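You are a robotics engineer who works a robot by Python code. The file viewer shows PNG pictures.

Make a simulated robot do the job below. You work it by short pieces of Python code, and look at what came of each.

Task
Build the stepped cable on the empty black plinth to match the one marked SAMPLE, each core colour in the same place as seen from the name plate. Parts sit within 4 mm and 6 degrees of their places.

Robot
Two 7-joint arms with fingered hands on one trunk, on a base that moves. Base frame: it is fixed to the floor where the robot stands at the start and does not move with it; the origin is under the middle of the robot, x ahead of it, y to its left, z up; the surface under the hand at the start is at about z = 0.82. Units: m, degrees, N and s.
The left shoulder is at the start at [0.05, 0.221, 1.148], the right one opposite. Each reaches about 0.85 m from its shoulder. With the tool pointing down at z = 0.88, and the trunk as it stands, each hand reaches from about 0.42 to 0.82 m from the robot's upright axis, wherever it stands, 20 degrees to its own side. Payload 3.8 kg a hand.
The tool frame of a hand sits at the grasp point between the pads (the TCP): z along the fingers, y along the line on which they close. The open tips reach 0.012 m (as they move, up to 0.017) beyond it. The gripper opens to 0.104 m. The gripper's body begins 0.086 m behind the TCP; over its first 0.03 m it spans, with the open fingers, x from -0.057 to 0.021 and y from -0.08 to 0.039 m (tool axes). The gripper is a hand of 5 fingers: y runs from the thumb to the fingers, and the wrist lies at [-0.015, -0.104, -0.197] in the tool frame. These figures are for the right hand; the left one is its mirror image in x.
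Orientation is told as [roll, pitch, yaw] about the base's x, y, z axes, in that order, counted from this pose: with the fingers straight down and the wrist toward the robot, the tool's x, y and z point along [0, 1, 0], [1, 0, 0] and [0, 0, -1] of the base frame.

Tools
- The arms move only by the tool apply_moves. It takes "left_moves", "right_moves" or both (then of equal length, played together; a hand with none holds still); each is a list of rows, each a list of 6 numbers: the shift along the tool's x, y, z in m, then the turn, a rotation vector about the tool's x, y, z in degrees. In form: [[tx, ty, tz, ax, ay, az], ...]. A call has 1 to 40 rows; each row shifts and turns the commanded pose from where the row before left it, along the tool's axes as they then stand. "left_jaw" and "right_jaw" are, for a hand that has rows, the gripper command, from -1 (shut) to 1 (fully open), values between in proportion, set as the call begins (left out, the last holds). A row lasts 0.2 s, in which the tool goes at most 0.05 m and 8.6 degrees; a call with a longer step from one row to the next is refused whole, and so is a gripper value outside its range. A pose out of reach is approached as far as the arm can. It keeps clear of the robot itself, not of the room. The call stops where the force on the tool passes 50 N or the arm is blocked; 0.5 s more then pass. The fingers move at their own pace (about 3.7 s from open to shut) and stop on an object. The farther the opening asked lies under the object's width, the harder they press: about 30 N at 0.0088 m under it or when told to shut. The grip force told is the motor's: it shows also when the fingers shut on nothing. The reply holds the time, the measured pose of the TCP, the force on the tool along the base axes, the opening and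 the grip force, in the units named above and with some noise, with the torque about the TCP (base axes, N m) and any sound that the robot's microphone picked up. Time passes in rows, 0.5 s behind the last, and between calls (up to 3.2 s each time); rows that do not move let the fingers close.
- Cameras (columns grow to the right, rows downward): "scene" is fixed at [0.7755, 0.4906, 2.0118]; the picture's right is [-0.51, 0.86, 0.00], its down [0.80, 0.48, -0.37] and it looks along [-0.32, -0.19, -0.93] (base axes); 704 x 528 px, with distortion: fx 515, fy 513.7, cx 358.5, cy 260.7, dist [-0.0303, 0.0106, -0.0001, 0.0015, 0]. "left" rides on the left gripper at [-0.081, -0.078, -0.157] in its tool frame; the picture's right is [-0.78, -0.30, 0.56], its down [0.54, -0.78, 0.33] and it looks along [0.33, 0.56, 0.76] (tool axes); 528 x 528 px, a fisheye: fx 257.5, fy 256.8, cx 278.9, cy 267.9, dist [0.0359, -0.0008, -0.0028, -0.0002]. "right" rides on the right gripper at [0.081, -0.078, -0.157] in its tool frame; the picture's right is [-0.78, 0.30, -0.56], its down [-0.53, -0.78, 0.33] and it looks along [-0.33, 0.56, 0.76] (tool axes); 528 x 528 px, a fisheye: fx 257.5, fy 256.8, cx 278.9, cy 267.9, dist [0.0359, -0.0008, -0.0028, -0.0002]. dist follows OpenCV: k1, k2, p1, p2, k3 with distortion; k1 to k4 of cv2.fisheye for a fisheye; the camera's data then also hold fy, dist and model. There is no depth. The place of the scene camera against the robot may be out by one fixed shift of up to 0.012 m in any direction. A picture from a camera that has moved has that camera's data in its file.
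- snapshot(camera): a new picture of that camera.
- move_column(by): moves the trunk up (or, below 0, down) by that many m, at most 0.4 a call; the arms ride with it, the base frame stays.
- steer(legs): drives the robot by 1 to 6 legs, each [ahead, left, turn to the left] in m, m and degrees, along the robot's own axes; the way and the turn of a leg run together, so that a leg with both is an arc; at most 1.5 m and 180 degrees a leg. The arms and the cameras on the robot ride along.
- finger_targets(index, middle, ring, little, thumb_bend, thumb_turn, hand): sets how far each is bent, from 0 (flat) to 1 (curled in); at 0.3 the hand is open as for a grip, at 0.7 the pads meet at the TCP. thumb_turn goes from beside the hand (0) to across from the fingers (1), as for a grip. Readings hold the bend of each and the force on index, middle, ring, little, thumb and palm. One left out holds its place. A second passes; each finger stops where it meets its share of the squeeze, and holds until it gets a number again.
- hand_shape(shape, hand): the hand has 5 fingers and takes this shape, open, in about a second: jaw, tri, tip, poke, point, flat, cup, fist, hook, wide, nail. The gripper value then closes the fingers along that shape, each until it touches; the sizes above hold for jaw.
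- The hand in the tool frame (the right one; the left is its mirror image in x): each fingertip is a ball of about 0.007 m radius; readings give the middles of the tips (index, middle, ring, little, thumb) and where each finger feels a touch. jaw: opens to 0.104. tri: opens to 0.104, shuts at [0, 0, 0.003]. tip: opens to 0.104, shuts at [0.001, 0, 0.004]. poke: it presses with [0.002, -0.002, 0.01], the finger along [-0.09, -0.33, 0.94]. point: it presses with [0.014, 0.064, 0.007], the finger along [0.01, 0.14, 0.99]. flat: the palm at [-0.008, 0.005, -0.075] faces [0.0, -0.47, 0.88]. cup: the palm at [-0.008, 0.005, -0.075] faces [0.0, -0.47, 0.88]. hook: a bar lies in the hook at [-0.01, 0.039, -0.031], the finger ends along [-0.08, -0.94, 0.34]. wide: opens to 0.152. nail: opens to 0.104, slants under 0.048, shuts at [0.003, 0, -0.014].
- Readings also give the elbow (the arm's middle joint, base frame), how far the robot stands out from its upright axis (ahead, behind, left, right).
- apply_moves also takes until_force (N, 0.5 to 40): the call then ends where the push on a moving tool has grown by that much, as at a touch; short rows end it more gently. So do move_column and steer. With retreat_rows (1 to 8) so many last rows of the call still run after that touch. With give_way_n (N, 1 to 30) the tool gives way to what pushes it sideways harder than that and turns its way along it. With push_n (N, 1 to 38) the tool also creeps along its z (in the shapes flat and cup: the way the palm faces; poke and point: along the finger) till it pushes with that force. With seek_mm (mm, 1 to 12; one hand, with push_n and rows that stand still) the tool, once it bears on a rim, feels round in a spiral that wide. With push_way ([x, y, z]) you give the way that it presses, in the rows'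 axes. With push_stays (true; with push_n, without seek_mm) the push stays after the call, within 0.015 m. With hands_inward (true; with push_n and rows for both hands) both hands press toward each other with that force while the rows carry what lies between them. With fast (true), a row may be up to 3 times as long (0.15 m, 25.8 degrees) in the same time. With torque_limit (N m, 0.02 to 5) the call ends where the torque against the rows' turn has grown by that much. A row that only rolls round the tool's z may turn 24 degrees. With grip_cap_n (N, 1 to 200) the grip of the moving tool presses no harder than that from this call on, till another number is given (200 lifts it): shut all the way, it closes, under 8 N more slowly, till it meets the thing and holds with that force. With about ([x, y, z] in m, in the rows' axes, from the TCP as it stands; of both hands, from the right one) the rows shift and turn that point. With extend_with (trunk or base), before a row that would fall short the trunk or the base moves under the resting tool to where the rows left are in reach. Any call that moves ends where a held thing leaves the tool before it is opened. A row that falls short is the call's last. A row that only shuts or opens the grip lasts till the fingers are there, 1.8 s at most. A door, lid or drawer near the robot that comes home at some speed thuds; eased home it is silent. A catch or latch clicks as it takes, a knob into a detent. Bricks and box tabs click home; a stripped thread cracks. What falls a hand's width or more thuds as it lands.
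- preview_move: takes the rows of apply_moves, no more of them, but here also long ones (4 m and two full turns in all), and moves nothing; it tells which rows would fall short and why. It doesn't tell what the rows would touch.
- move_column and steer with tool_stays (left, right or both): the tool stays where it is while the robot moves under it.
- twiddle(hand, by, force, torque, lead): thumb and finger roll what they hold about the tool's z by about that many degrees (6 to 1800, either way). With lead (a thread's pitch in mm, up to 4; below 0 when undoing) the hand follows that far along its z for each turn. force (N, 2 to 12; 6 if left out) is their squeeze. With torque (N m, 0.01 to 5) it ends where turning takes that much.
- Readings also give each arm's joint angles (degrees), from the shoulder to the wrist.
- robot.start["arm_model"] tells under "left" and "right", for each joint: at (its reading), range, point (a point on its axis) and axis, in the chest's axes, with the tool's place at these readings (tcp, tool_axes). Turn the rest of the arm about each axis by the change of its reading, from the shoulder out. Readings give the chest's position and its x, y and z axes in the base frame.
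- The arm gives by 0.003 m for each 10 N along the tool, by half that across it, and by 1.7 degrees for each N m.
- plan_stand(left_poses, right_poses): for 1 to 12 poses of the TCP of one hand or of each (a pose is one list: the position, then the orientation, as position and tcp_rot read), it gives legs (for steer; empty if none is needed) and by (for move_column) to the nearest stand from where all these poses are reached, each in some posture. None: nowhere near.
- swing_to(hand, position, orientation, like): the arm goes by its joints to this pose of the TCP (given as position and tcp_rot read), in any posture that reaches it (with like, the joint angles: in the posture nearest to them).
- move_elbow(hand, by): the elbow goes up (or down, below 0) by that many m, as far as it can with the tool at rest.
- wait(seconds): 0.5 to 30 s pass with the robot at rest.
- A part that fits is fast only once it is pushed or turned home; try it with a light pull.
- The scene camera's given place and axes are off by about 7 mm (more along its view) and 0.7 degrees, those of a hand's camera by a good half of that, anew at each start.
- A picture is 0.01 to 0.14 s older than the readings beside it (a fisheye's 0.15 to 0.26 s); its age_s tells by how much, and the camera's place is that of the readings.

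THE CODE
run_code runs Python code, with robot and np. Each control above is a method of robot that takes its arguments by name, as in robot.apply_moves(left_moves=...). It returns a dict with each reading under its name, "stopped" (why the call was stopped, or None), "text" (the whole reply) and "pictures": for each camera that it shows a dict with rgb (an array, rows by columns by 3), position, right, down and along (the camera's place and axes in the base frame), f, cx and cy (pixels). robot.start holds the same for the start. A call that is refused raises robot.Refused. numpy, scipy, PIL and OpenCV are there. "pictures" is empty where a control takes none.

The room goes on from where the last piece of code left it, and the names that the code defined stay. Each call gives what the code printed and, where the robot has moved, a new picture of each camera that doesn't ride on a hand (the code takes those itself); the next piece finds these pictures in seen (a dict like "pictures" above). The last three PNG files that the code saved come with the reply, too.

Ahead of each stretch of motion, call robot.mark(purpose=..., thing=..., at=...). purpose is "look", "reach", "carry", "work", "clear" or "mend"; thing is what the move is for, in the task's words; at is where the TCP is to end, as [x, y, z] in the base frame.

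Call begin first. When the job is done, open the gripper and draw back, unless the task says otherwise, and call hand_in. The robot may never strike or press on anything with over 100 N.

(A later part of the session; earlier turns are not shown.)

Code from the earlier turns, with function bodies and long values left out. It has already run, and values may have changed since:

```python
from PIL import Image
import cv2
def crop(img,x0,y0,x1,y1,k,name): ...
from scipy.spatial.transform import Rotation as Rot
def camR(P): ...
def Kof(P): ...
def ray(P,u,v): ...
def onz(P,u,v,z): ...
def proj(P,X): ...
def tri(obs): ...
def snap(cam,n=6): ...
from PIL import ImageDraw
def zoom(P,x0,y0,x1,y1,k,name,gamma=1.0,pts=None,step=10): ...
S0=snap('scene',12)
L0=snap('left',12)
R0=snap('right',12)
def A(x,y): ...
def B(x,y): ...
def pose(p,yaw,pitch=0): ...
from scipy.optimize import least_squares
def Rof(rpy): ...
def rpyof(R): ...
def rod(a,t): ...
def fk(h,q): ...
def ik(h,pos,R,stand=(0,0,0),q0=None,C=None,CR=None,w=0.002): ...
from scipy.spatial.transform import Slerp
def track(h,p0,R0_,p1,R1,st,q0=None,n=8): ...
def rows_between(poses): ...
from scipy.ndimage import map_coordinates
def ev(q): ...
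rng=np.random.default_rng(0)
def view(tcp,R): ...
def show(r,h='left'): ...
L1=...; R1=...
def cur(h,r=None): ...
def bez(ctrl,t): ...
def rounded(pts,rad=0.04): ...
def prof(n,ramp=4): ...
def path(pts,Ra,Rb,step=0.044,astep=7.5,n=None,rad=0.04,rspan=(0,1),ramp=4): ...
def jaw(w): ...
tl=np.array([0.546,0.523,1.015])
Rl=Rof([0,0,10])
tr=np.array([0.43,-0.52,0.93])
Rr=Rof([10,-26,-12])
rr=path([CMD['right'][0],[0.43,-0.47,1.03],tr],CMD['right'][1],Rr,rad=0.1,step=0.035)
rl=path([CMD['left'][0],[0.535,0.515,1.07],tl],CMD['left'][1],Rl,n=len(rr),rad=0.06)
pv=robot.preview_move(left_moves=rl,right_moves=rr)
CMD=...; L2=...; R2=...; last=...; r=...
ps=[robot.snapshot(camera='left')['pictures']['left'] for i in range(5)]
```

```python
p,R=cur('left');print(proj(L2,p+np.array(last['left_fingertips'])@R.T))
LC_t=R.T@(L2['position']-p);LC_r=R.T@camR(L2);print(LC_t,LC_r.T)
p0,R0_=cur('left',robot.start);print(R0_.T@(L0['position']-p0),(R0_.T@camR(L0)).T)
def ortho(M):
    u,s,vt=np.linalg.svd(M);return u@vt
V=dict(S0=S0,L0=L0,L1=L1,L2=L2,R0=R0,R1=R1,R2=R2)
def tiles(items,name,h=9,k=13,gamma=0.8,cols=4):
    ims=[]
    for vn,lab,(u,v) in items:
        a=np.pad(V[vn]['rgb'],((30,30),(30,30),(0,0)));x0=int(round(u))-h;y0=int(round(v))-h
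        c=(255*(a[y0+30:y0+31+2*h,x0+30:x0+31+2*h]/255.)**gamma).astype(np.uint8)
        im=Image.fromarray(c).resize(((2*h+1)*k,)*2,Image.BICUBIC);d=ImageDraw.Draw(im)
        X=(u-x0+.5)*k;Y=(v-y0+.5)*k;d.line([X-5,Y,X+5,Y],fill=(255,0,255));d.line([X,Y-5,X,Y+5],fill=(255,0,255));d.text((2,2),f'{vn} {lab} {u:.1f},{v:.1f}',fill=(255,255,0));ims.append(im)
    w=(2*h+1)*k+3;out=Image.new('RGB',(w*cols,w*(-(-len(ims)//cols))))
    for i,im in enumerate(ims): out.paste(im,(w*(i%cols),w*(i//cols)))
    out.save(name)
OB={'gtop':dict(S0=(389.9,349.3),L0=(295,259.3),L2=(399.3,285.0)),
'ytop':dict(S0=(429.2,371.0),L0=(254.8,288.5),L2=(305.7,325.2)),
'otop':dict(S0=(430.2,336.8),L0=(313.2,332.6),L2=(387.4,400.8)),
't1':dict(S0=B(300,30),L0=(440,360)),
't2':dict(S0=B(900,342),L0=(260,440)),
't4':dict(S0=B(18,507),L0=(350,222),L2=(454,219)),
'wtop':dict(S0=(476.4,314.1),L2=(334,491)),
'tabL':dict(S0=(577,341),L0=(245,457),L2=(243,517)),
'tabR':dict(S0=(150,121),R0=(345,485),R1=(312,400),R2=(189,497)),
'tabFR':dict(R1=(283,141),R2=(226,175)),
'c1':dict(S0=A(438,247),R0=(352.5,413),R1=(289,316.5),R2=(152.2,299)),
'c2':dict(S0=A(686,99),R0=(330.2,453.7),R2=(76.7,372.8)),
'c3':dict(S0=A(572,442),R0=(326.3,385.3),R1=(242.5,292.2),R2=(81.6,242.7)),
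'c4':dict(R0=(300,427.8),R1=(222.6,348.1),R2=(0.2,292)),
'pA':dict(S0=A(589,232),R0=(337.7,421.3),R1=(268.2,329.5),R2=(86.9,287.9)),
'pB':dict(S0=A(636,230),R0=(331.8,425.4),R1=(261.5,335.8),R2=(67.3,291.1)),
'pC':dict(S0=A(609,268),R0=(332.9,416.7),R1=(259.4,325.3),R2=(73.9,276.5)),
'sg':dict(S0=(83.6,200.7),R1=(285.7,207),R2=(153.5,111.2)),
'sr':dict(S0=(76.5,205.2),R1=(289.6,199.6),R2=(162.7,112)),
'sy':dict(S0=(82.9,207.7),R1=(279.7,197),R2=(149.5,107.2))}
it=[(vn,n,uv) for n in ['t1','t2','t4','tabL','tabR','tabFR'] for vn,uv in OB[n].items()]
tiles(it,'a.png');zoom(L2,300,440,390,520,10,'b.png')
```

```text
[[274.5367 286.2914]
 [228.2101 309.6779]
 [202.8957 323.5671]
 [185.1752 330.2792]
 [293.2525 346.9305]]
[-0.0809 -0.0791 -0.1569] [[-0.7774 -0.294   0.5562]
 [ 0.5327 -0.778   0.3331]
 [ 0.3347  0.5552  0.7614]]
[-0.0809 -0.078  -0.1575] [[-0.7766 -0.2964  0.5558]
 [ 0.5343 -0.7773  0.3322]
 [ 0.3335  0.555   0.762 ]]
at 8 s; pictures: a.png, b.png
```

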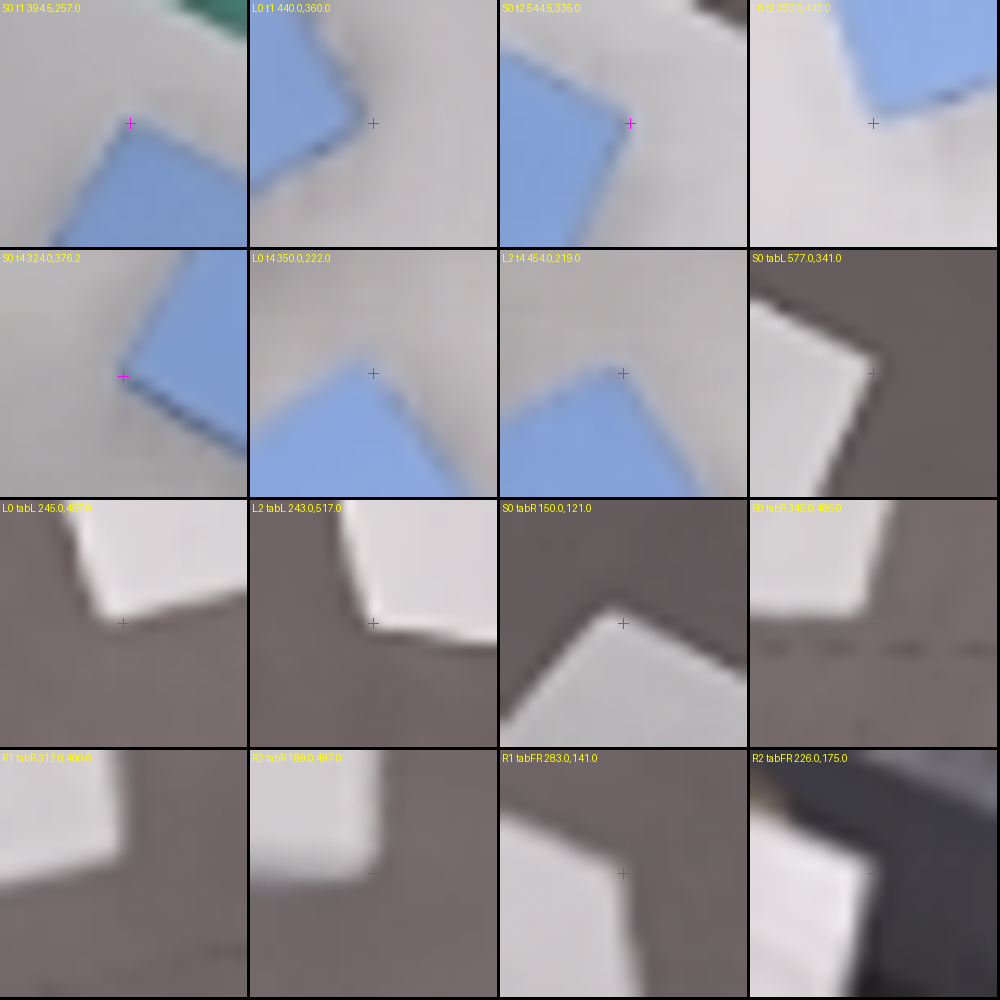

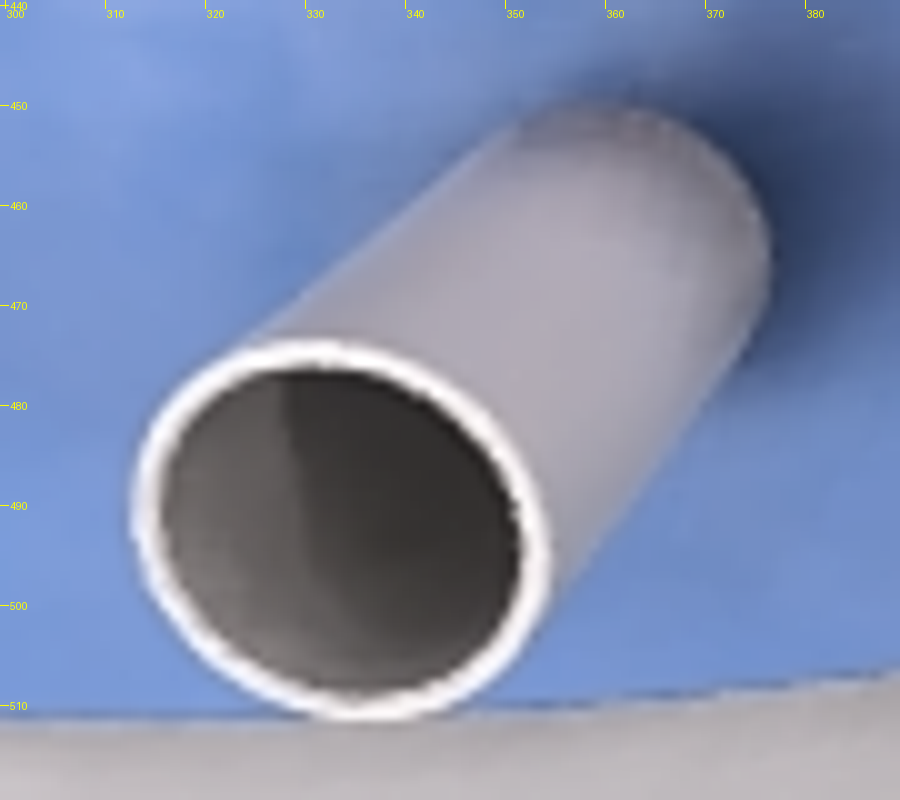

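```python
OB.update({'t1':dict(S0=(394.4,256.3),L0=(439.7,359.9)),'t2':dict(S0=(544.9,334.6),L0=(260.2,440.1)),
't4':dict(S0=(323.6,376.4),L0=(349.1,220.6),L2=(453.7,218.1)),'tabL':dict(S0=(577.2,339.8),L0=(243.5,457.1),L2=(242.7,517.5)),
'tabR':dict(S0=(149,119.5),R0=(344.2,484.5),R1=(311.9,399),R2=(189.1,497.3)),'tabFR':dict(R1=(282.6,140.4),R2=(226,173.9)),
'wtop':dict(S0=(476.4,314.1),L2=(333.5,492.6))})
sift=cv2.SIFT_create(nfeatures=5000,contrastThreshold=0.025)
FE={}
def feats(vn):
    if vn not in FE:
        g=cv2.resize(cv2.cvtColor(V[vn]['rgb'],cv2.COLOR_RGB2GRAY),None,fx=2,fy=2,interpolation=cv2.INTER_CUBIC)
        m=None
        if vn[0] in 'LR':
            m=np.zeros((528,528),np.uint8);cv2.circle(m,(279,268),285,255,-1)
            poly=np.array([(230,300),(270,235),(355,210),(410,235),(455,305),(528,295),(528,528),(450,528),(395,440),(365,365),(280,405),(210,410),(210,350)])
            if vn[0]=='L': poly[:,0]=545-poly[:,0];poly[poly[:,0]<20,0]=0
            cv2.fillPoly(m,[poly],0);m=cv2.resize(m,None,fx=2,fy=2,interpolation=cv2.INTER_NEAREST)
        k,d=sift.detectAndCompute(g,m);FE[vn]=((np.array([p.pt for p in k])-0.25+.5)/2-.5,d)
    return FE[vn]
def rays_c(P,uv):
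    pt=np.array(uv,float).reshape(-1,1,2)
    n=(cv2.fisheye.undistortPoints if P['model']=='fisheye' else cv2.undistortPoints)(pt,Kof(P),np.array(P['dist'],float))[:,0]
    d=np.c_[n,np.ones(len(n))];return d/np.linalg.norm(d,axis=1)[:,None]
def epi(ca,da,cb,db):
    b=(cb-ca)/np.linalg.norm(cb-ca);na=np.cross(b,da);nb=np.cross(b,db)
    return (na*db).sum(1)/np.sqrt((na**2).sum(1)+(nb**2).sum(1))*257
MT={}
def match(a,b):
    (ka,da),(kb,db)=feats(a),feats(b);ms=cv2.BFMatcher().knnMatch(da,db,k=2)
    g=[m for m,n in ms if m.distance<0.7*n.distance]
    if len(g)<3: return 0
    ra=rays_c(V[a],ka[[m.queryIdx for m in g]]);rb=rays_c(V[b],kb[[m.trainIdx for m in g]])
    e=epi(V[a]['position'],ra@camR(V[a]).T,V[b]['position'],rb@camR(V[b]).T);ok=abs(e)<3.5
    MT[a,b]=(ra[ok],rb[ok]);return int(ok.sum())
for a,b in [('L0','L2'),('L1','L2'),('L0','R0'),('L2','R0'),('R0','R1'),('R1','R2'),('R0','R2'),('L1','R1')]: print(a,b,match(a,b))
LEVEL=[['tabL','tabR','tabFR'],['t1','t2','t4'],['c1','c2','c3','c4'],['pA','pB','pC'],['gtop','ytop','rtop'],['sg','sr','sy']]
def corr(P,e,e2=None):
    Q=dict(P);M=ortho(camR(P))
    if e2 is not None: e=e+e2
    Q['position']=P['position']+M@e[:3]/1000;Q['right'],Q['down'],Q['along']=(M@Rot.from_rotvec(e[3:],degrees=True).as_matrix()).T;return Q
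def BA(sv=(0.4,0.06),verbose=True):
    global E,PT,VC
    vs=[v for v in V if v[0]!='S' and (any(v in o for o in OB.values()) or any(v in k for k in MT))];names=list(OB)
    X0=np.array([tri([(V[v],*uv) for v,uv in OB[n].items()])[0] for n in names])*1000
    byv={v:([i for i,n in enumerate(names) if v in OB[n]],np.array([OB[n][v] for n in names if v in OB[n]])) for v in vs+['S0']}
    def unpack(x):
        E=dict(S=x[:6],L=x[6:12],R=x[12:18]);ev_=x[18:18+6*len(vs)].reshape(-1,6);X=x[18+6*len(vs):].reshape(-1,3)
        C={v:corr(V[v],E[v[0]],ev_[i]) for i,v in enumerate(vs)};C['S0']=corr(V['S0'],E['S']);return E,ev_,X,C
    def f(x):
        E,ev_,X,C=unpack(x)
        r=[E['S']/[7,7,9,.5,.5,.5],E['L']/[2.5,2.5,3.5,.28,.28,.28],E['R']/[2.5,2.5,3.5,.28,.28,.28],(ev_/([sv[0]]*3+[sv[1]]*3)).ravel()]
        for v,(ix,uv) in byv.items():
            if ix: r.append(((proj(C[v],X[ix]/1000)-uv)/0.3).ravel())
        for (a,b),(ra,rb) in MT.items():
            e=epi(C[a]['position'],ra@camR(C[a]).T,C[b]['position'],rb@camR(C[b]).T)/0.3;r.append(np.sign(e)*np.sqrt(np.log1p(e*e)))
        for g in LEVEL:
            z=np.array([X[names.index(n),2] for n in g if n in names]);r.append((z-z.mean())/0.3)
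        return np.concatenate(r)
    x0=np.r_[np.zeros(18+6*len(vs)),X0.ravel()];s=least_squares(f,x0,max_nfev=40,diff_step=None,x_scale='jac')
    E,ev_,X,VC=unpack(s.x);sd=np.sqrt(np.diag(np.linalg.inv(s.jac.T@s.jac)));PT={n:X[i]/1000 for i,n in enumerate(names)}
    print('cost',s.cost,len(s.fun))
    for i,k in enumerate('SLR'): print(k,np.round(E[k],2),np.round(sd[6*i:6*i+6],2))
    if verbose:
        for i,v in enumerate(vs): print(v,np.round(ev_[i],2))
        for i,n in enumerate(names): print(n,PT[n],np.round(sd[18+6*len(vs)+3*i:][:3],1),{v:round(float(np.linalg.norm(proj(VC[v],PT[n])[0]-uv)),1) for v,uv in OB[n].items()})
BA()
```

```text
L0 L2 397
L1 L2 377
L0 R0 54
L2 R0 22
R0 R1 120
R1 R2 11
R0 R2 32
L1 R1 29
cost 297.5562296037563 1238
S [12.06  6.07  2.67  0.19 -0.57 -0.67] [3.47 2.88 2.72 0.13 0.14 0.09]
L [ 2.7  -0.72 -2.9  -0.05  0.4   0.03] [1.48 1.45 1.51 0.09 0.08 0.08]
R [-1.43 -0.6  -3.9  -0.51 -0.08 -0.16] [1.51 1.13 1.32 0.08 0.08 0.09]
L0 [ 0.37  0.14  0.27  0.05 -0.03 -0.02]
L1 [-0.02  0.34 -0.04 -0.05  0.04 -0.04]
L2 [-0.27 -0.5  -0.26 -0.    0.01  0.06]
R0 [-0.35  0.16 -0.03  0.03  0.01  0.09]
R1 [ 0.83 -0.35 -0.13  0.07  0.06  0.03]
R2 [-0.51  0.17  0.11 -0.12 -0.07 -0.12]
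gtop [0.5485 0.4341 0.9666] [1.3 1.6 1.7] {'S0': 0.2, 'L0': 0.1, 'L2': 0.1}
ytop [0.545  0.5237 0.9666] [1.3 1.7 1.7] {'S0': 0.3, 'L0': 0.1, 'L2': 0.1}
otop [0.4557 0.49   0.8702] [1.3 1.6 2. ] {'S0': 0.0, 'L0': 0.2, 'L2': 0.2}
t1 [0.3107 0.3152 0.8267] [1.3 1.5 1.8] {'S0': 0.2, 'L0': 0.1}
t2 [0.2981 0.716  0.8267] [1.7 2.  1.8] {'S0': 0.2, 'L0': 0.1}
t4 [0.6511 0.327  0.8268] [1.3 1.6 1.8] {'S0': 0.4, 'L0': 0.3, 'L2': 0.3}
wtop [0.3729 0.5523 0.92  ] [1.6 1.8 2.3] {'S0': 0.3, 'L2': 0.2}
tabL [0.2667 0.7878 0.8176] [1.8 2.  1.5] {'S0': 0.1, 'L0': 0.2, 'L2': 0.2}
tabR [ 0.307  -0.4916  0.8176] [1.3 1.5 1.5] {'S0': 0.1, 'R0': 0.4, 'R1': 0.3, 'R2': 0.2}
tabFR [ 1.0254 -0.4707  0.8175] [2.7 2.2 1.5] {'R1': 0.2, 'R2': 0.2}
c1 [ 0.4799 -0.4269  0.8411] [1.3 1.5 1.4] {'S0': 0.4, 'R0': 0.2, 'R1': 0.4, 'R2': 0.1}
c2 [ 0.3791 -0.388   0.8412] [1.2 1.4 1.4] {'S0': 0.2, 'R0': 0.1, 'R2': 0.1}
c3 [ 0.5186 -0.3254  0.8412] [1.2 1.5 1.4] {'S0': 0.4, 'R0': 0.3, 'R1': 0.4, 'R2': 0.1}
c4 [ 0.4172 -0.2873  0.841 ] [1.2 1.5 1.4] {'R0': 0.1, 'R1': 0.3, 'R2': 0.2}
pA [ 0.45   -0.3675  0.8572] [1.2 1.5 1.4] {'S0': 0.3, 'R0': 0.2, 'R1': 0.2, 'R2': 0.1}
pB [ 0.4384 -0.3532  0.8571] [1.2 1.5 1.4] {'S0': 0.2, 'R0': 0.2, 'R1': 0.1, 'R2': 0.2}
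pC [ 0.4567 -0.3503  0.857 ] [1.2 1.5 1.4] {'S0': 0.3, 'R0': 0.1, 'R1': 0.3, 'R2': 0.3}
sg [ 0.6239 -0.3342  0.9806] [1.2 1.6 1.4] {'S0': 0.4, 'R1': 1.0, 'R2': 0.5}
sr [ 0.6408 -0.3415  0.9808] [1.2 1.6 1.4] {'S0': 0.3, 'R1': 0.3, 'R2': 0.2}
sy [ 0.6387 -0.3227  0.9808] [1.2 1.6 1.4] {'S0': 0.3, 'R1': 0.4, 'R2': 0.2}
at 8 s; pictures: none, as the robot has not moved
```

```python
def circ(c,r,ax=(0,0,1),n=40):
    ax=np.array(ax,float);ax/=np.linalg.norm(ax);a=np.cross(ax,[0.3,0.9,0.1]);a/=np.linalg.norm(a);b=np.cross(ax,a);t=np.linspace(0,2*np.pi,n,endpoint=False)
    return np.array(c)+r*(np.outer(np.cos(t),a)+np.outer(np.sin(t),b))
LC_t=np.array([-0.081,-0.078,-0.1573]);LC_r=ortho(R0_.T@camR(L0))
def toolof(P):
    R=ortho(camR(P))@LC_r.T;return P['position']-R@LC_t,R
def tipsdraw(P,Q,tips):
    p,R=toolof(P);T=p+np.array(tips)@R.T
    return np.vstack([proj(Q,circ(t,0.007,t-Q['position'],24)) for t in T])
print(toolof(L2)[0],rpyof(toolof(L2)[1]),toolof(L1)[0],rpyof(toolof(L1)[1]))
zoom(L2,190,250,330,390,7,'a.png',0.6,pts=tipsdraw(L2,corr(L2,E['L']),last['left_fingertips']))
zoom(L0,190,220,330,420,5,'b.png',0.6,pts=tipsdraw(L0,corr(L0,E['L']),robot.start['left_fingertips']))
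```

```text
[0.5456 0.5242 1.0143] [-0.1026  0.0312  9.8237] [0.3923 0.4077 1.1432] [-0.0055 -0.3279 -0.0994]
at 8 s; pictures: a.png, b.png
```

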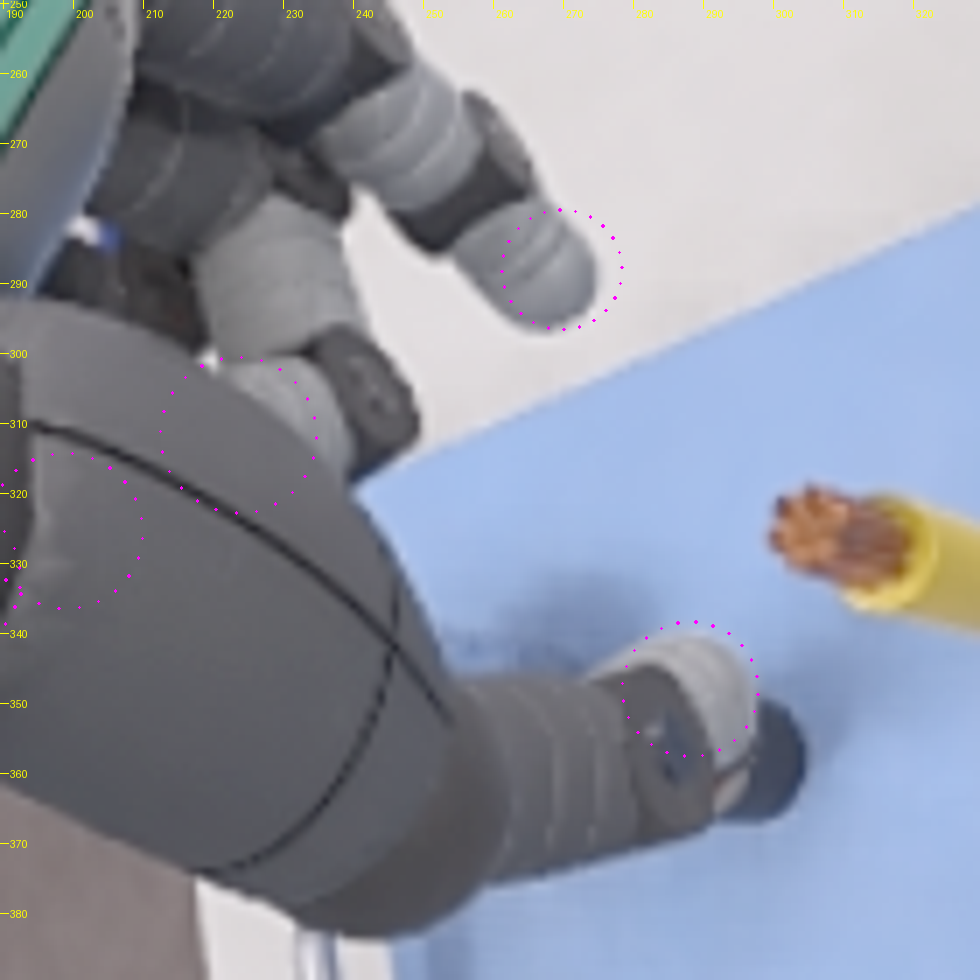

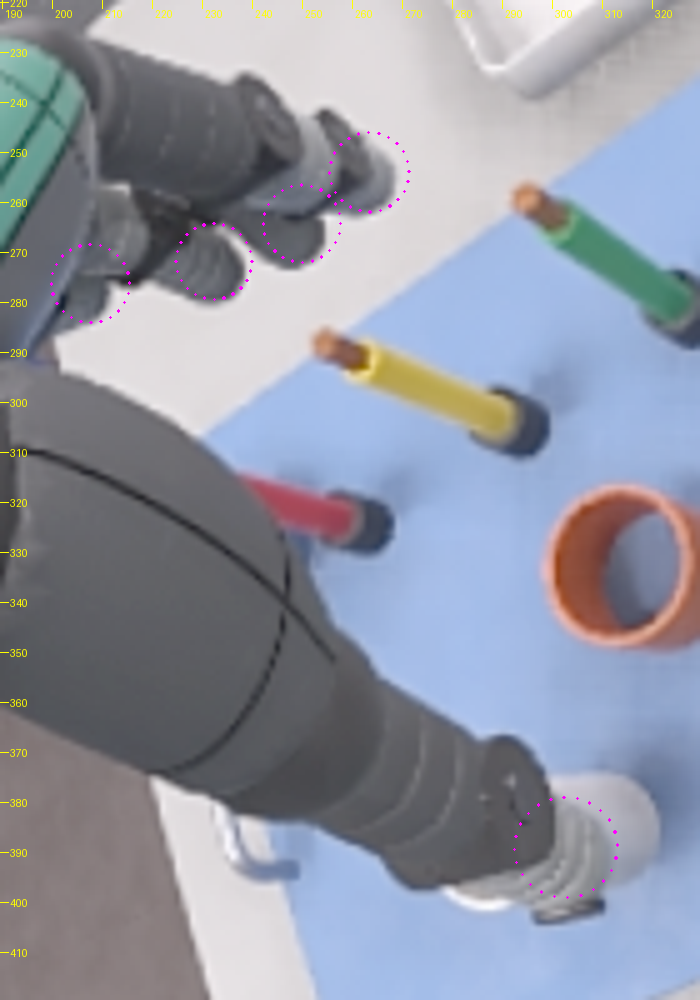

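```python
Z=[0.]*6
def go(pts,Rb=None,hold=0,check=True,pk={},**kw):
    global last
    p,Ra=CMD['left'];Rb=Ra if Rb is None else Rb
    rows=path([p]+list(pts),Ra,Rb,**pk)+[Z]*hold
    if check:
        tx=robot.preview_move(left_moves=rows)['text']
        if 'fall short' in tx: raise RuntimeError(tx)
    last=robot.apply_moves(left_moves=rows,**kw)
    CMD['left']=(np.array(pts[-1],float),Rb) if last['stopped'] is None else cur('left')
    return last
def grip(v,n=1,**kw):
    global last
    last=robot.apply_moves(left_moves=[Z]*n,left_jaw=v,**kw);return last
Rl=Rof([0,0,10]);g=np.array([0.545,0.5233,0.9595])+Rl@[0.0005,0.001,0]
robot.mark(purpose='reach',thing='yellow core',at=g.tolist())
show(go([g],pk=dict(step=0.02,ramp=2),left_jaw=jaw(0.028)))
V['L3']=L3=snap('left',10)
zoom(L3,230,270,400,400,6,'a.png',0.7,pts=np.vstack([tipsdraw(L3,corr(L3,E['L']),[last['left_fingertips'][i] for i in(0,4)]),proj(corr(L3,E['L']),circ(PT['ytop'],0.006,n=16))]))
Image.fromarray(L3['rgb']).save('b.png')
```

```text
stopped None | t 9.7
  position [0.5461, 0.5238, 0.9606]
  tcp_rot [-0.1, 0.0, 9.7]
  contact_force [-0.2, 1.1, -0.8]
  ft_torque [0.01, 0.0, 0.03]
  gripper_width 0.0278
  grip_force 0.1
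  finger forces [0.0, 0.0, 0.0, 0.1, 0.1, 0.1]
  fingertips [[0.0009, 0.0215, 0.0043], [0.0087, -0.004, -0.0478], [0.0245, -0.0077, -0.0558], [0.0372, -0.0079, -0.0616], [0.0, -0.0222, 0.0033]]
  joint angles [-45.8, 52.8, 79.0, 96.9, 68.5, -73.5, 2.9]
  base [0.0042, 0.0017, -25.1] chest [0.0086, -0.0047, 1.1531]
  * left joints allow a turn about the tool's z of [100.0, -110.0]
at 10 s; pictures: scene, a.png, b.png
```

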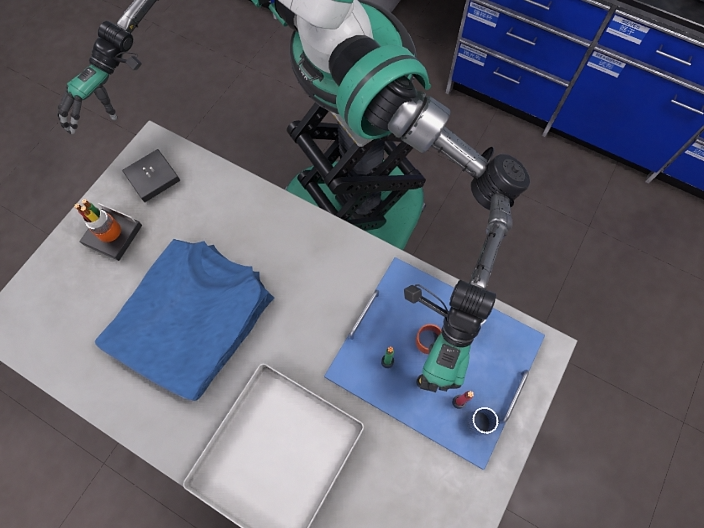

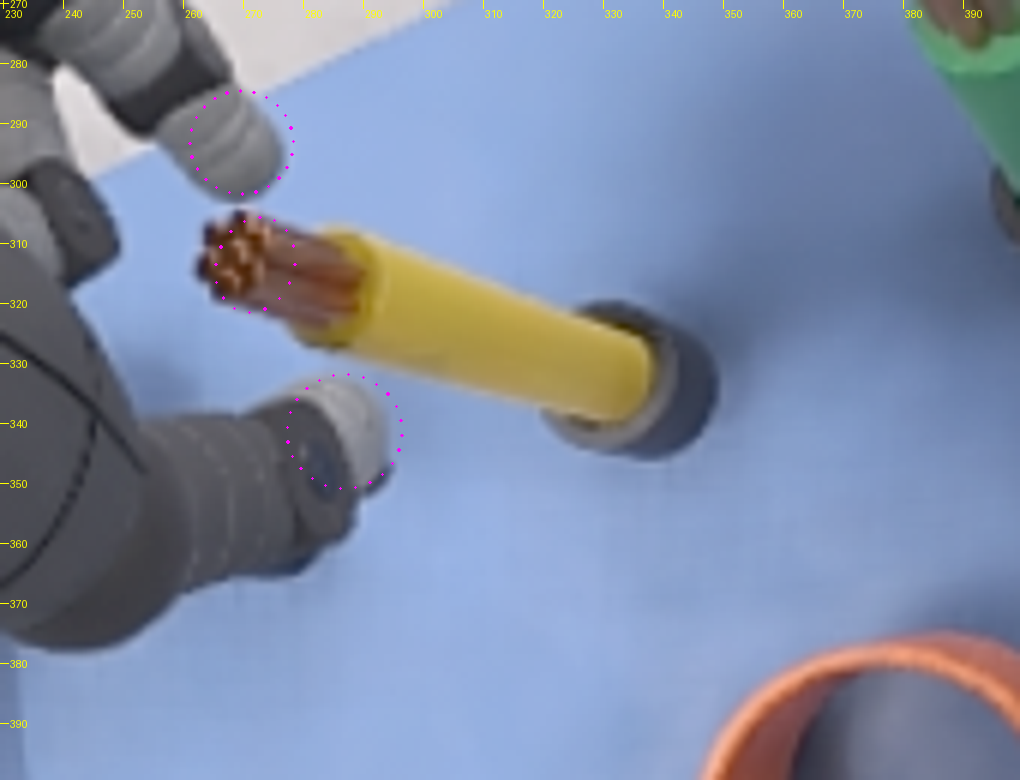

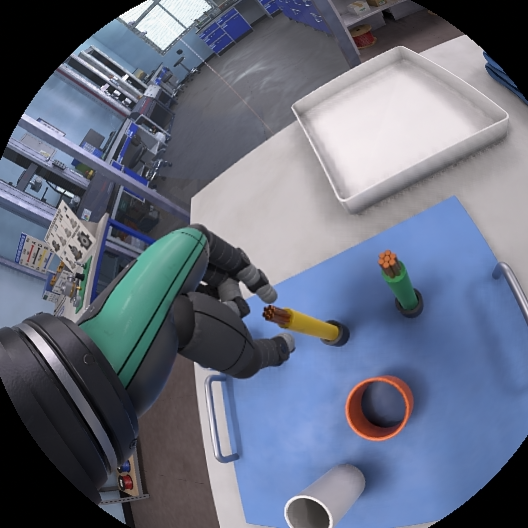

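```python
print(toolof(L3)[0],rpyof(toolof(L3)[1]),CMD['left'][0])
OB['ytop']['L3']=(268.3,311.9)
zoom(L3,365,240,430,325,10,'a.png',0.8);zoom(L3,335,365,425,450,10,'b.png',0.8)
print(match('L3','L2'),match('L3','L0'),match('L3','L1'))
```

```text
[0.5453 0.524  0.9616] [0.0418 0.0268 9.8502] [0.5459 0.524  0.9595]
643 313 306
at 10 s; pictures: a.png, b.png
```

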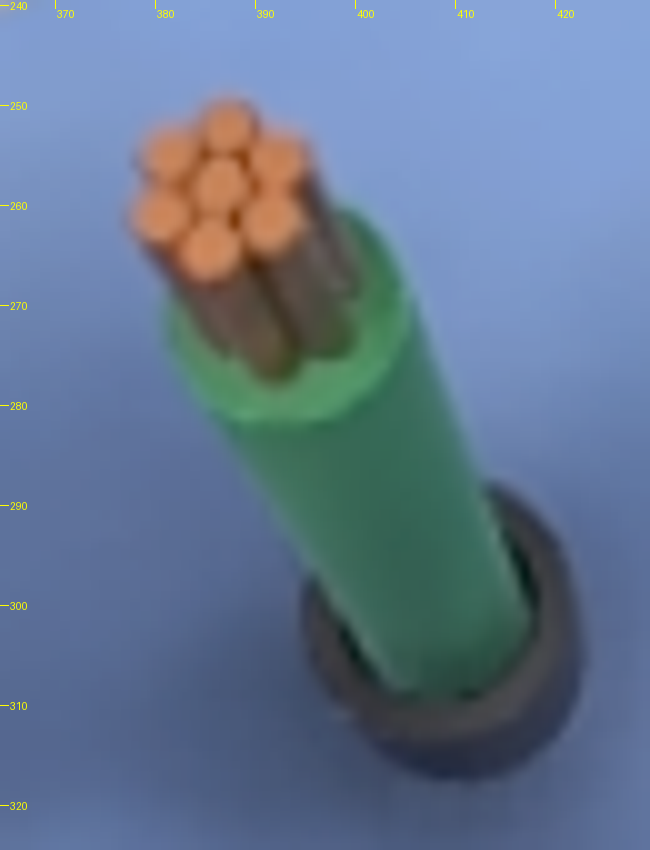

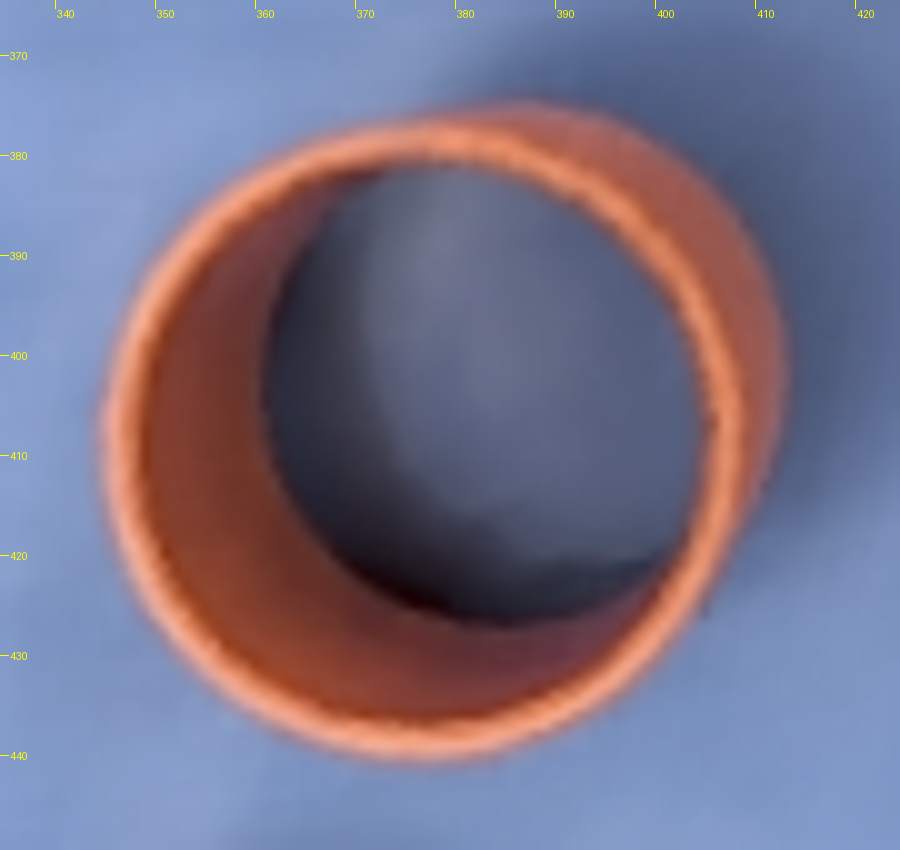

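```python
OB['gtop']['L3']=(386.4,258.2);OB['otop']['L3']=(376.9,408.8)
for k in MT:
    if len(MT[k][0])>150:
        ix=rng.choice(len(MT[k][0]),150,replace=False);MT[k]=(MT[k][0][ix],MT[k][1][ix])
BA(sv=(0.8,0.12))
def intool(Q,X,e=None):
    e=E['L'] if e is None else e
    c=(np.array(X)-Q['position'])@camR(Q);return LC_t+LC_r@(e[:3]/1000+Rot.from_rotvec(e[3:],degrees=True).as_matrix()@c)
print(intool(VC['L3'],PT['ytop']))
```

```text
cost 276.63915390324826 1226
S [13.87  5.91  4.08  0.11 -0.68 -0.5 ] [3.54 3.06 3.08 0.14 0.15 0.11]
L [ 4.1  -0.33  0.05  0.13  0.31  0.1 ] [1.67 1.63 1.77 0.12 0.1  0.11]
R [-0.75  0.07 -4.54 -0.43 -0.12 -0.04] [1.77 1.44 1.76 0.1  0.11 0.11]
L0 [ 0.22 -0.    0.2   0.03 -0.06  0.  ]
L1 [-0.18  0.41 -0.27 -0.05  0.03 -0.02]
L2 [-0.73 -1.28 -1.89  0.01  0.02  0.05]
R0 [-0.23  0.23 -0.42  0.06 -0.    0.1 ]
R1 [ 1.33 -0.33 -0.27  0.05 -0.01  0.03]
R2 [-1.18  0.11  0.45 -0.18 -0.01 -0.13]
L3 [ 1.12  0.84  1.96  0.04  0.07 -0.01]
gtop [0.5496 0.4337 0.9662] [1.6 1.8 1.9] {'S0': 0.2, 'L0': 0.2, 'L2': 0.2, 'L3': 0.1}
ytop [0.5466 0.5234 0.9663] [1.7 1.9 1.9] {'S0': 0.2, 'L0': 0.2, 'L2': 0.4, 'L3': 0.5}
otop [0.4574 0.4896 0.8699] [1.7 1.9 2.2] {'S0': 0.1, 'L0': 0.3, 'L2': 0.3, 'L3': 0.3}
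t1 [0.3128 0.3159 0.8264] [1.7 1.8 2.1] {'S0': 0.0, 'L0': 0.0}
t2 [0.3012 0.7153 0.8264] [2.1 2.3 2.1] {'S0': 0.1, 'L0': 0.1}
t4 [0.6523 0.3268 0.8265] [1.7 1.8 2.1] {'S0': 0.2, 'L0': 0.2, 'L2': 0.3}
wtop [0.3749 0.5523 0.9189] [1.9 2.1 2.5] {'S0': 0.4, 'L2': 0.2}
tabL [0.2701 0.7871 0.8172] [2.2 2.5 1.9] {'S0': 0.1, 'L0': 0.1, 'L2': 0.2}
tabR [ 0.3066 -0.4914  0.8172] [1.8 2.  1.8] {'S0': 0.1, 'R0': 0.3, 'R1': 0.3, 'R2': 0.2}
tabFR [ 1.0274 -0.4716  0.8171] [3.3 2.7 1.9] {'R1': 0.1, 'R2': 0.1}
c1 [ 0.4796 -0.4269  0.841 ] [1.7 2.  1.7] {'S0': 0.3, 'R0': 0.2, 'R1': 0.4, 'R2': 0.1}
c2 [ 0.3788 -0.3879  0.841 ] [1.7 1.9 1.7] {'S0': 0.2, 'R0': 0.1, 'R2': 0.1}
c3 [ 0.5185 -0.3254  0.8412] [1.6 1.9 1.7] {'S0': 0.4, 'R0': 0.3, 'R1': 0.5, 'R2': 0.2}
c4 [ 0.417  -0.2872  0.8409] [1.6 1.9 1.7] {'R0': 0.1, 'R1': 0.2, 'R2': 0.1}
pA [ 0.4497 -0.3675  0.8571] [1.7 1.9 1.7] {'S0': 0.3, 'R0': 0.2, 'R1': 0.2, 'R2': 0.1}
pB [ 0.4382 -0.3532  0.857 ] [1.6 1.9 1.7] {'S0': 0.3, 'R0': 0.1, 'R1': 0.2, 'R2': 0.2}
pC [ 0.4565 -0.3503  0.8569] [1.6 1.9 1.7] {'S0': 0.4, 'R0': 0.0, 'R1': 0.2, 'R2': 0.3}
sg [ 0.6236 -0.3345  0.9809] [1.6 2.  1.7] {'S0': 0.3, 'R1': 0.8, 'R2': 0.4}
sr [ 0.6405 -0.3418  0.9811] [1.6 2.  1.7] {'S0': 0.3, 'R1': 0.2, 'R2': 0.2}
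sy [ 0.6384 -0.3231  0.9811] [1.6 2.  1.7] {'S0': 0.3, 'R1': 0.3, 'R2': 0.1}
[-0.0008  0.001  -0.0072]
at 10 s; pictures: none, as the robot has not moved
```

```python
p,R=CMD['left']
last=r=robot.apply_moves(left_moves=[[-0.0006,0.0009,0,0,0,0]]+[Z]*5,left_jaw=-1,grip_cap_n=12)
CMD['left']=(p+R@[-0.0006,0.0009,0],R);print(r['text'])
L4=snap('left',10)
zoom(L4,230,270,400,400,6,'a.png',0.7)
```

```text
clock: 11.4
left_position: [0.5458, 0.524, 0.9606]
left_tcp_rot: [-0.1, 0.0, 9.7]
left_contact_force: [-0.1, 0.2, -0.1]
left_mean force: [-0.04, -0.14, 0.08]
left_ft_torque: [0.03, -0.03, -0.01]
left_gripper_width: 0.0072
left_grip_force: 11.9
left_shape: tip
left_bend: [0.68, 0.97, 0.99, 1.0, 0.67, 1.0]
left_finger forces: [10.5, 0.1, 0.1, 0.0, 10.5, 0.0]
left_fingertips: [[-0.0036, 0.0089, 0.0043], [0.0084, -0.0042, -0.053], [0.0255, -0.0071, -0.061], [0.0364, -0.0079, -0.0676], [0.0011, -0.0121, 0.0031]]
left_touch: [[-0.0025, 0.0047, 0.0043], -, -, -, [0.0003, -0.0059, 0.0028]]
left_joint angles: [-45.8, 53.0, 78.9, 96.9, 68.4, -73.5, 3.1]
left_elbow: [0.1367, 0.4559, 1.0527]
right_position: [0.4305, -0.5199, 0.9285]
right_tcp_rot: [10.1, -25.8, -12.1]
right_contact_force: [0.2, 0.5, -0.4]
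right_mean force: [-0.16, 0.11, -0.16]
right_ft_torque: [0.04, -0.03, -0.06]
right_gripper_width: 0.1036
right_grip_force: 0.0
right_shape: jaw
right_bend: [0.3, 0.3, 0.3, 0.3, 0.3, 0.97]
right_finger forces: [0.0, 0.1, 0.0, 0.0, 0.0, 0.0]
right_fingertips: [[0.0062, 0.0575, 0.0031], [-0.0111, 0.059, 0.0036], [-0.0285, 0.0589, -0.0001], [-0.0431, 0.0562, -0.0188], [-0.0007, -0.0583, 0.0023]]
right_joint angles: [64.3, 74.7, -66.2, 101.9, -111.3, 19.9, -157.5]
right_elbow: [-0.0791, -0.5123, 1.103]
left joints allow a turn about the tool's z of: [100.0, -110.0]
trunk travel left (down, up): [-0.226, 0.23]
robot x, y, heading: [0.0042, 0.0017, -25.1]
stands out: [0.68, 0.364, 0.769, 0.563]
chest position: [0.0088, -0.0047, 1.1531]
chest axes: [[0.8982, -0.4167, -0.1397], [0.4208, 0.9071, -0.0001], [0.1268, -0.0587, 0.9902]]
at 11 s; pictures: scene, a.png
```

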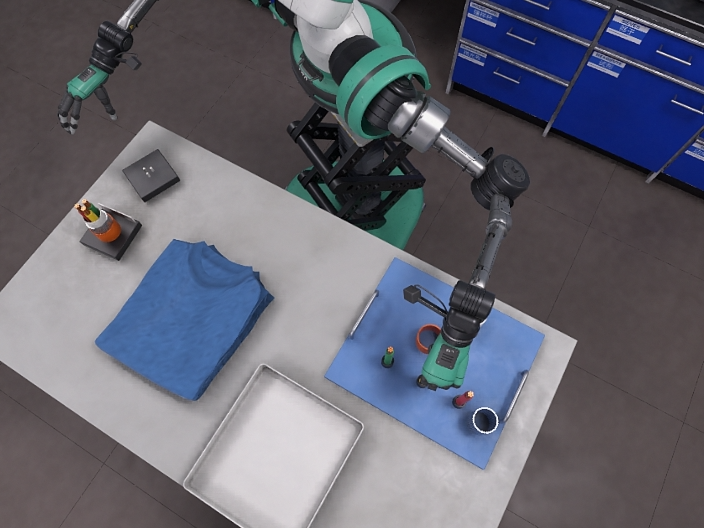

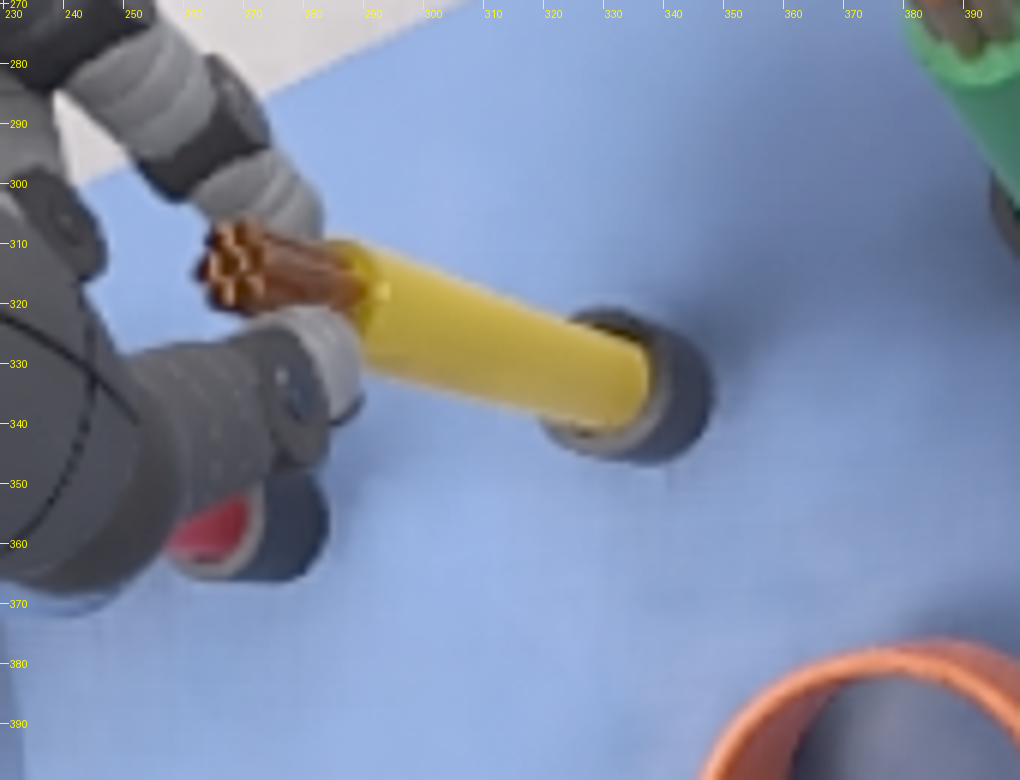

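```python
p,R=CMD['left'];Rb=Rof([0,0,-65]);off=np.array([-0.0011,-0.0006,0.1335])
t=np.r_[PT['pC'][:2],0.885]-Rb@off
robot.mark(purpose='carry',thing='yellow core',at=(np.r_[PT['pC'][:2],0.841]-Rb@off).tolist())
r=go([p+[0,0,0.085],[0.625,0.46,1.05],[0.66,0.12,1.05],[0.52,-0.22,1.05],t],Rb,hold=2,pk=dict(step=0.04,ramp=6,rad=0.05,rspan=(0.06,0.97)))
show(r);print(t,r['left_touch'],r.get('left_mean force'))
V['L5']=L5=snap('left',12);R5=snap('right',12)
Image.fromarray(np.hstack([L5['rgb'],R5['rgb']])).save('c.png');zoom(L5,230,270,400,400,6,'a.png',0.7)
```

```text
stopped None | t 19.6
  position [0.4589, -0.3496, 1.019]
  tcp_rot [0.0, 0.0, -65.1]
  contact_force [-0.5, 0.2, -1.6]
  ft_torque [-0.02, -0.03, -0.02]
  gripper_width 0.0073
  grip_force 12.0
  finger forces [10.7, 0.1, 0.0, 0.0, 10.6, 0.0]
  fingertips [[-0.0018, 0.0084, 0.0044], [0.0084, -0.0026, -0.0574], [0.0244, -0.004, -0.0669], [0.0374, -0.0049, -0.0716], [-0.0009, -0.012, 0.0034]]
  joint angles [79.3, 1.0, -52.9, 77.3, 46.9, -84.1, 19.2]
  base [0.0042, 0.0017, -25.1] chest [0.0089, -0.005, 1.1533]
  * left_mean force [-0.26, -0.15, -1.36]
  * left_touch [[-0.0023, 0.0046, 0.0041], None, None, None, [-0.0011, -0.0068, 0.003]]
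  * right_mean force [-0.04, 0.3, -0.39]
  * left joints allow a turn about the tool's z of [70.0, -80.0]
[ 0.4577 -0.3504  1.0185] [[-0.0023, 0.0046, 0.0041], None, None, None, [-0.0011, -0.0068, 0.003]] [-0.26, -0.15, -1.36]
at 20 s; pictures: scene, c.png, a.png
```

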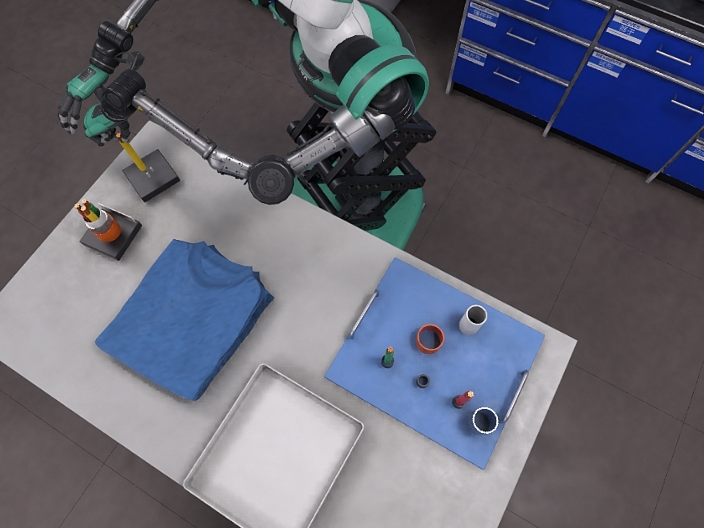

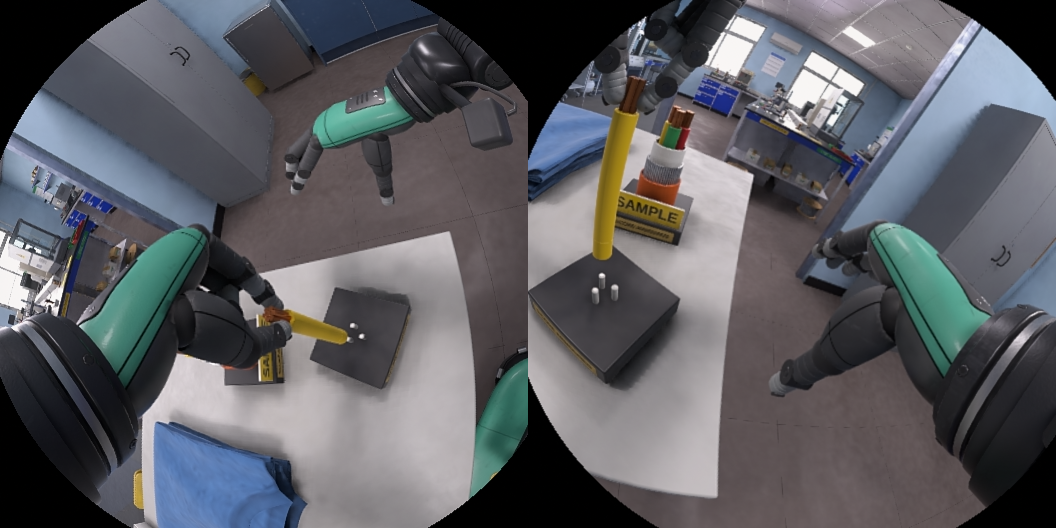

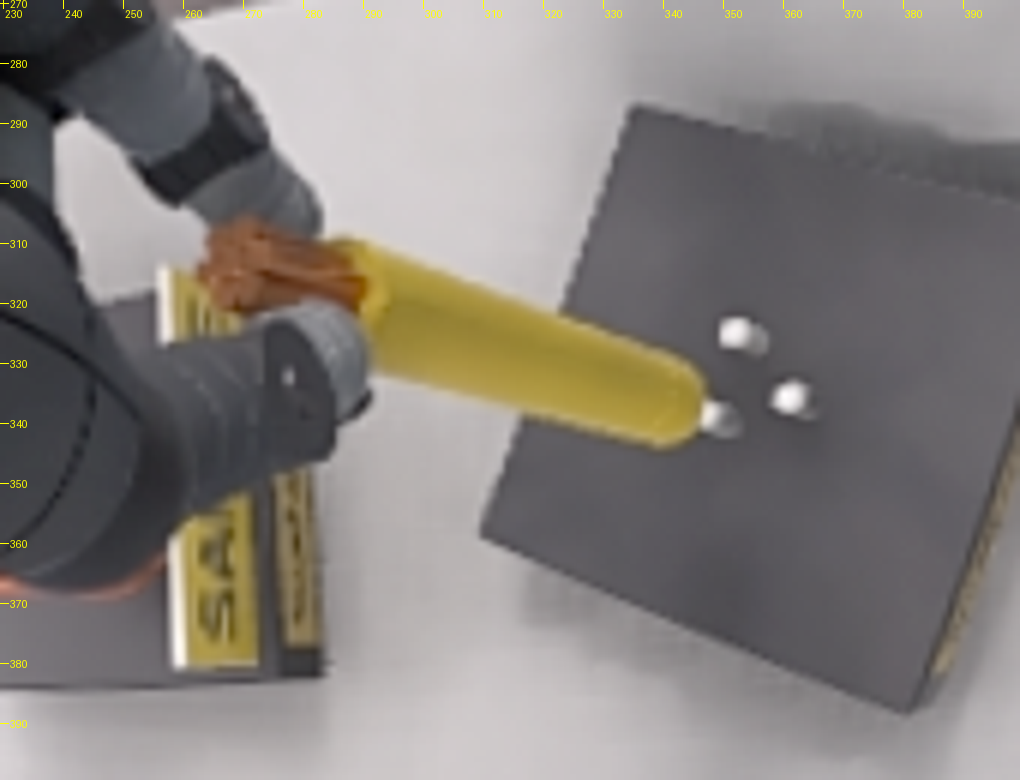

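```python
def edges(P,uv,nrm,w=2.5,img=None,thr=5):
    a=P['rgb'].astype(float) if img is None else img[...,None]
    s=np.arange(-w-.5,w+.51,0.125);pts=uv[:,None,:]+s[None,:,None]*nrm[:,None,:]
    pr=np.stack([map_coordinates(a[...,c],[pts[...,1],pts[...,0]],order=3,mode='nearest') for c in range(a.shape[2])],-1)
    g=np.linalg.norm(pr[:,8:]-pr[:,:-8],axis=-1);sm=s[4:-4];i=g.argmax(1);gm=g.max(1)
    wt=np.maximum(g-0.6*gm[:,None],0)*(abs(sm[None]-sm[i][:,None])<1.3);d=(wt*sm).sum(1)/(wt.sum(1)+1e-9)
    ok=(gm>thr)&(i>0)&(i<len(sm)-1)&(uv.min(1)>3)&(uv[:,1]<a.shape[0]-4)&(uv[:,0]<a.shape[1]-4)
    return uv+d[:,None]*nrm,ok
def normals(P,X,T):
    a=proj(P,X);t=proj(P,X+T*1e-4)-a;t/=np.linalg.norm(t,axis=1)[:,None];return a,np.c_[t[:,1],-t[:,0]]
def seg(a,b,n=25,m=0.06):
    t=np.linspace(m,1-m,n)[:,None];return a+(b-a)*t,np.tile((b-a)/np.linalg.norm(b-a),(n,1))
def cat(l): return np.vstack([a for a,b in l]),np.vstack([b for a,b in l])
OB['c1']['L5']=(334.4,286.2);OB['c3']['L5']=(309.1,359.2);OB['c4']['L5']=(381.2,388.9)
OB['pA']['L5']=(352.1,324.8);OB['pB']['L5']=(361.2,335.7)
zoom(L5,325,310,375,355,18,'a.png',0.8);zoom(R5,50,235,105,310,13,'b.png',0.8)
tiles([('L5','c2',(408,294)),('L5','tabR',(450,232)),('L5','c1',OB['c1']['L5']),('L5','c3',OB['c3']['L5']),('L5','c4',OB['c4']['L5'])],'c.png')
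```

```text
at 20 s; pictures: a.png, b.png, c.png
```

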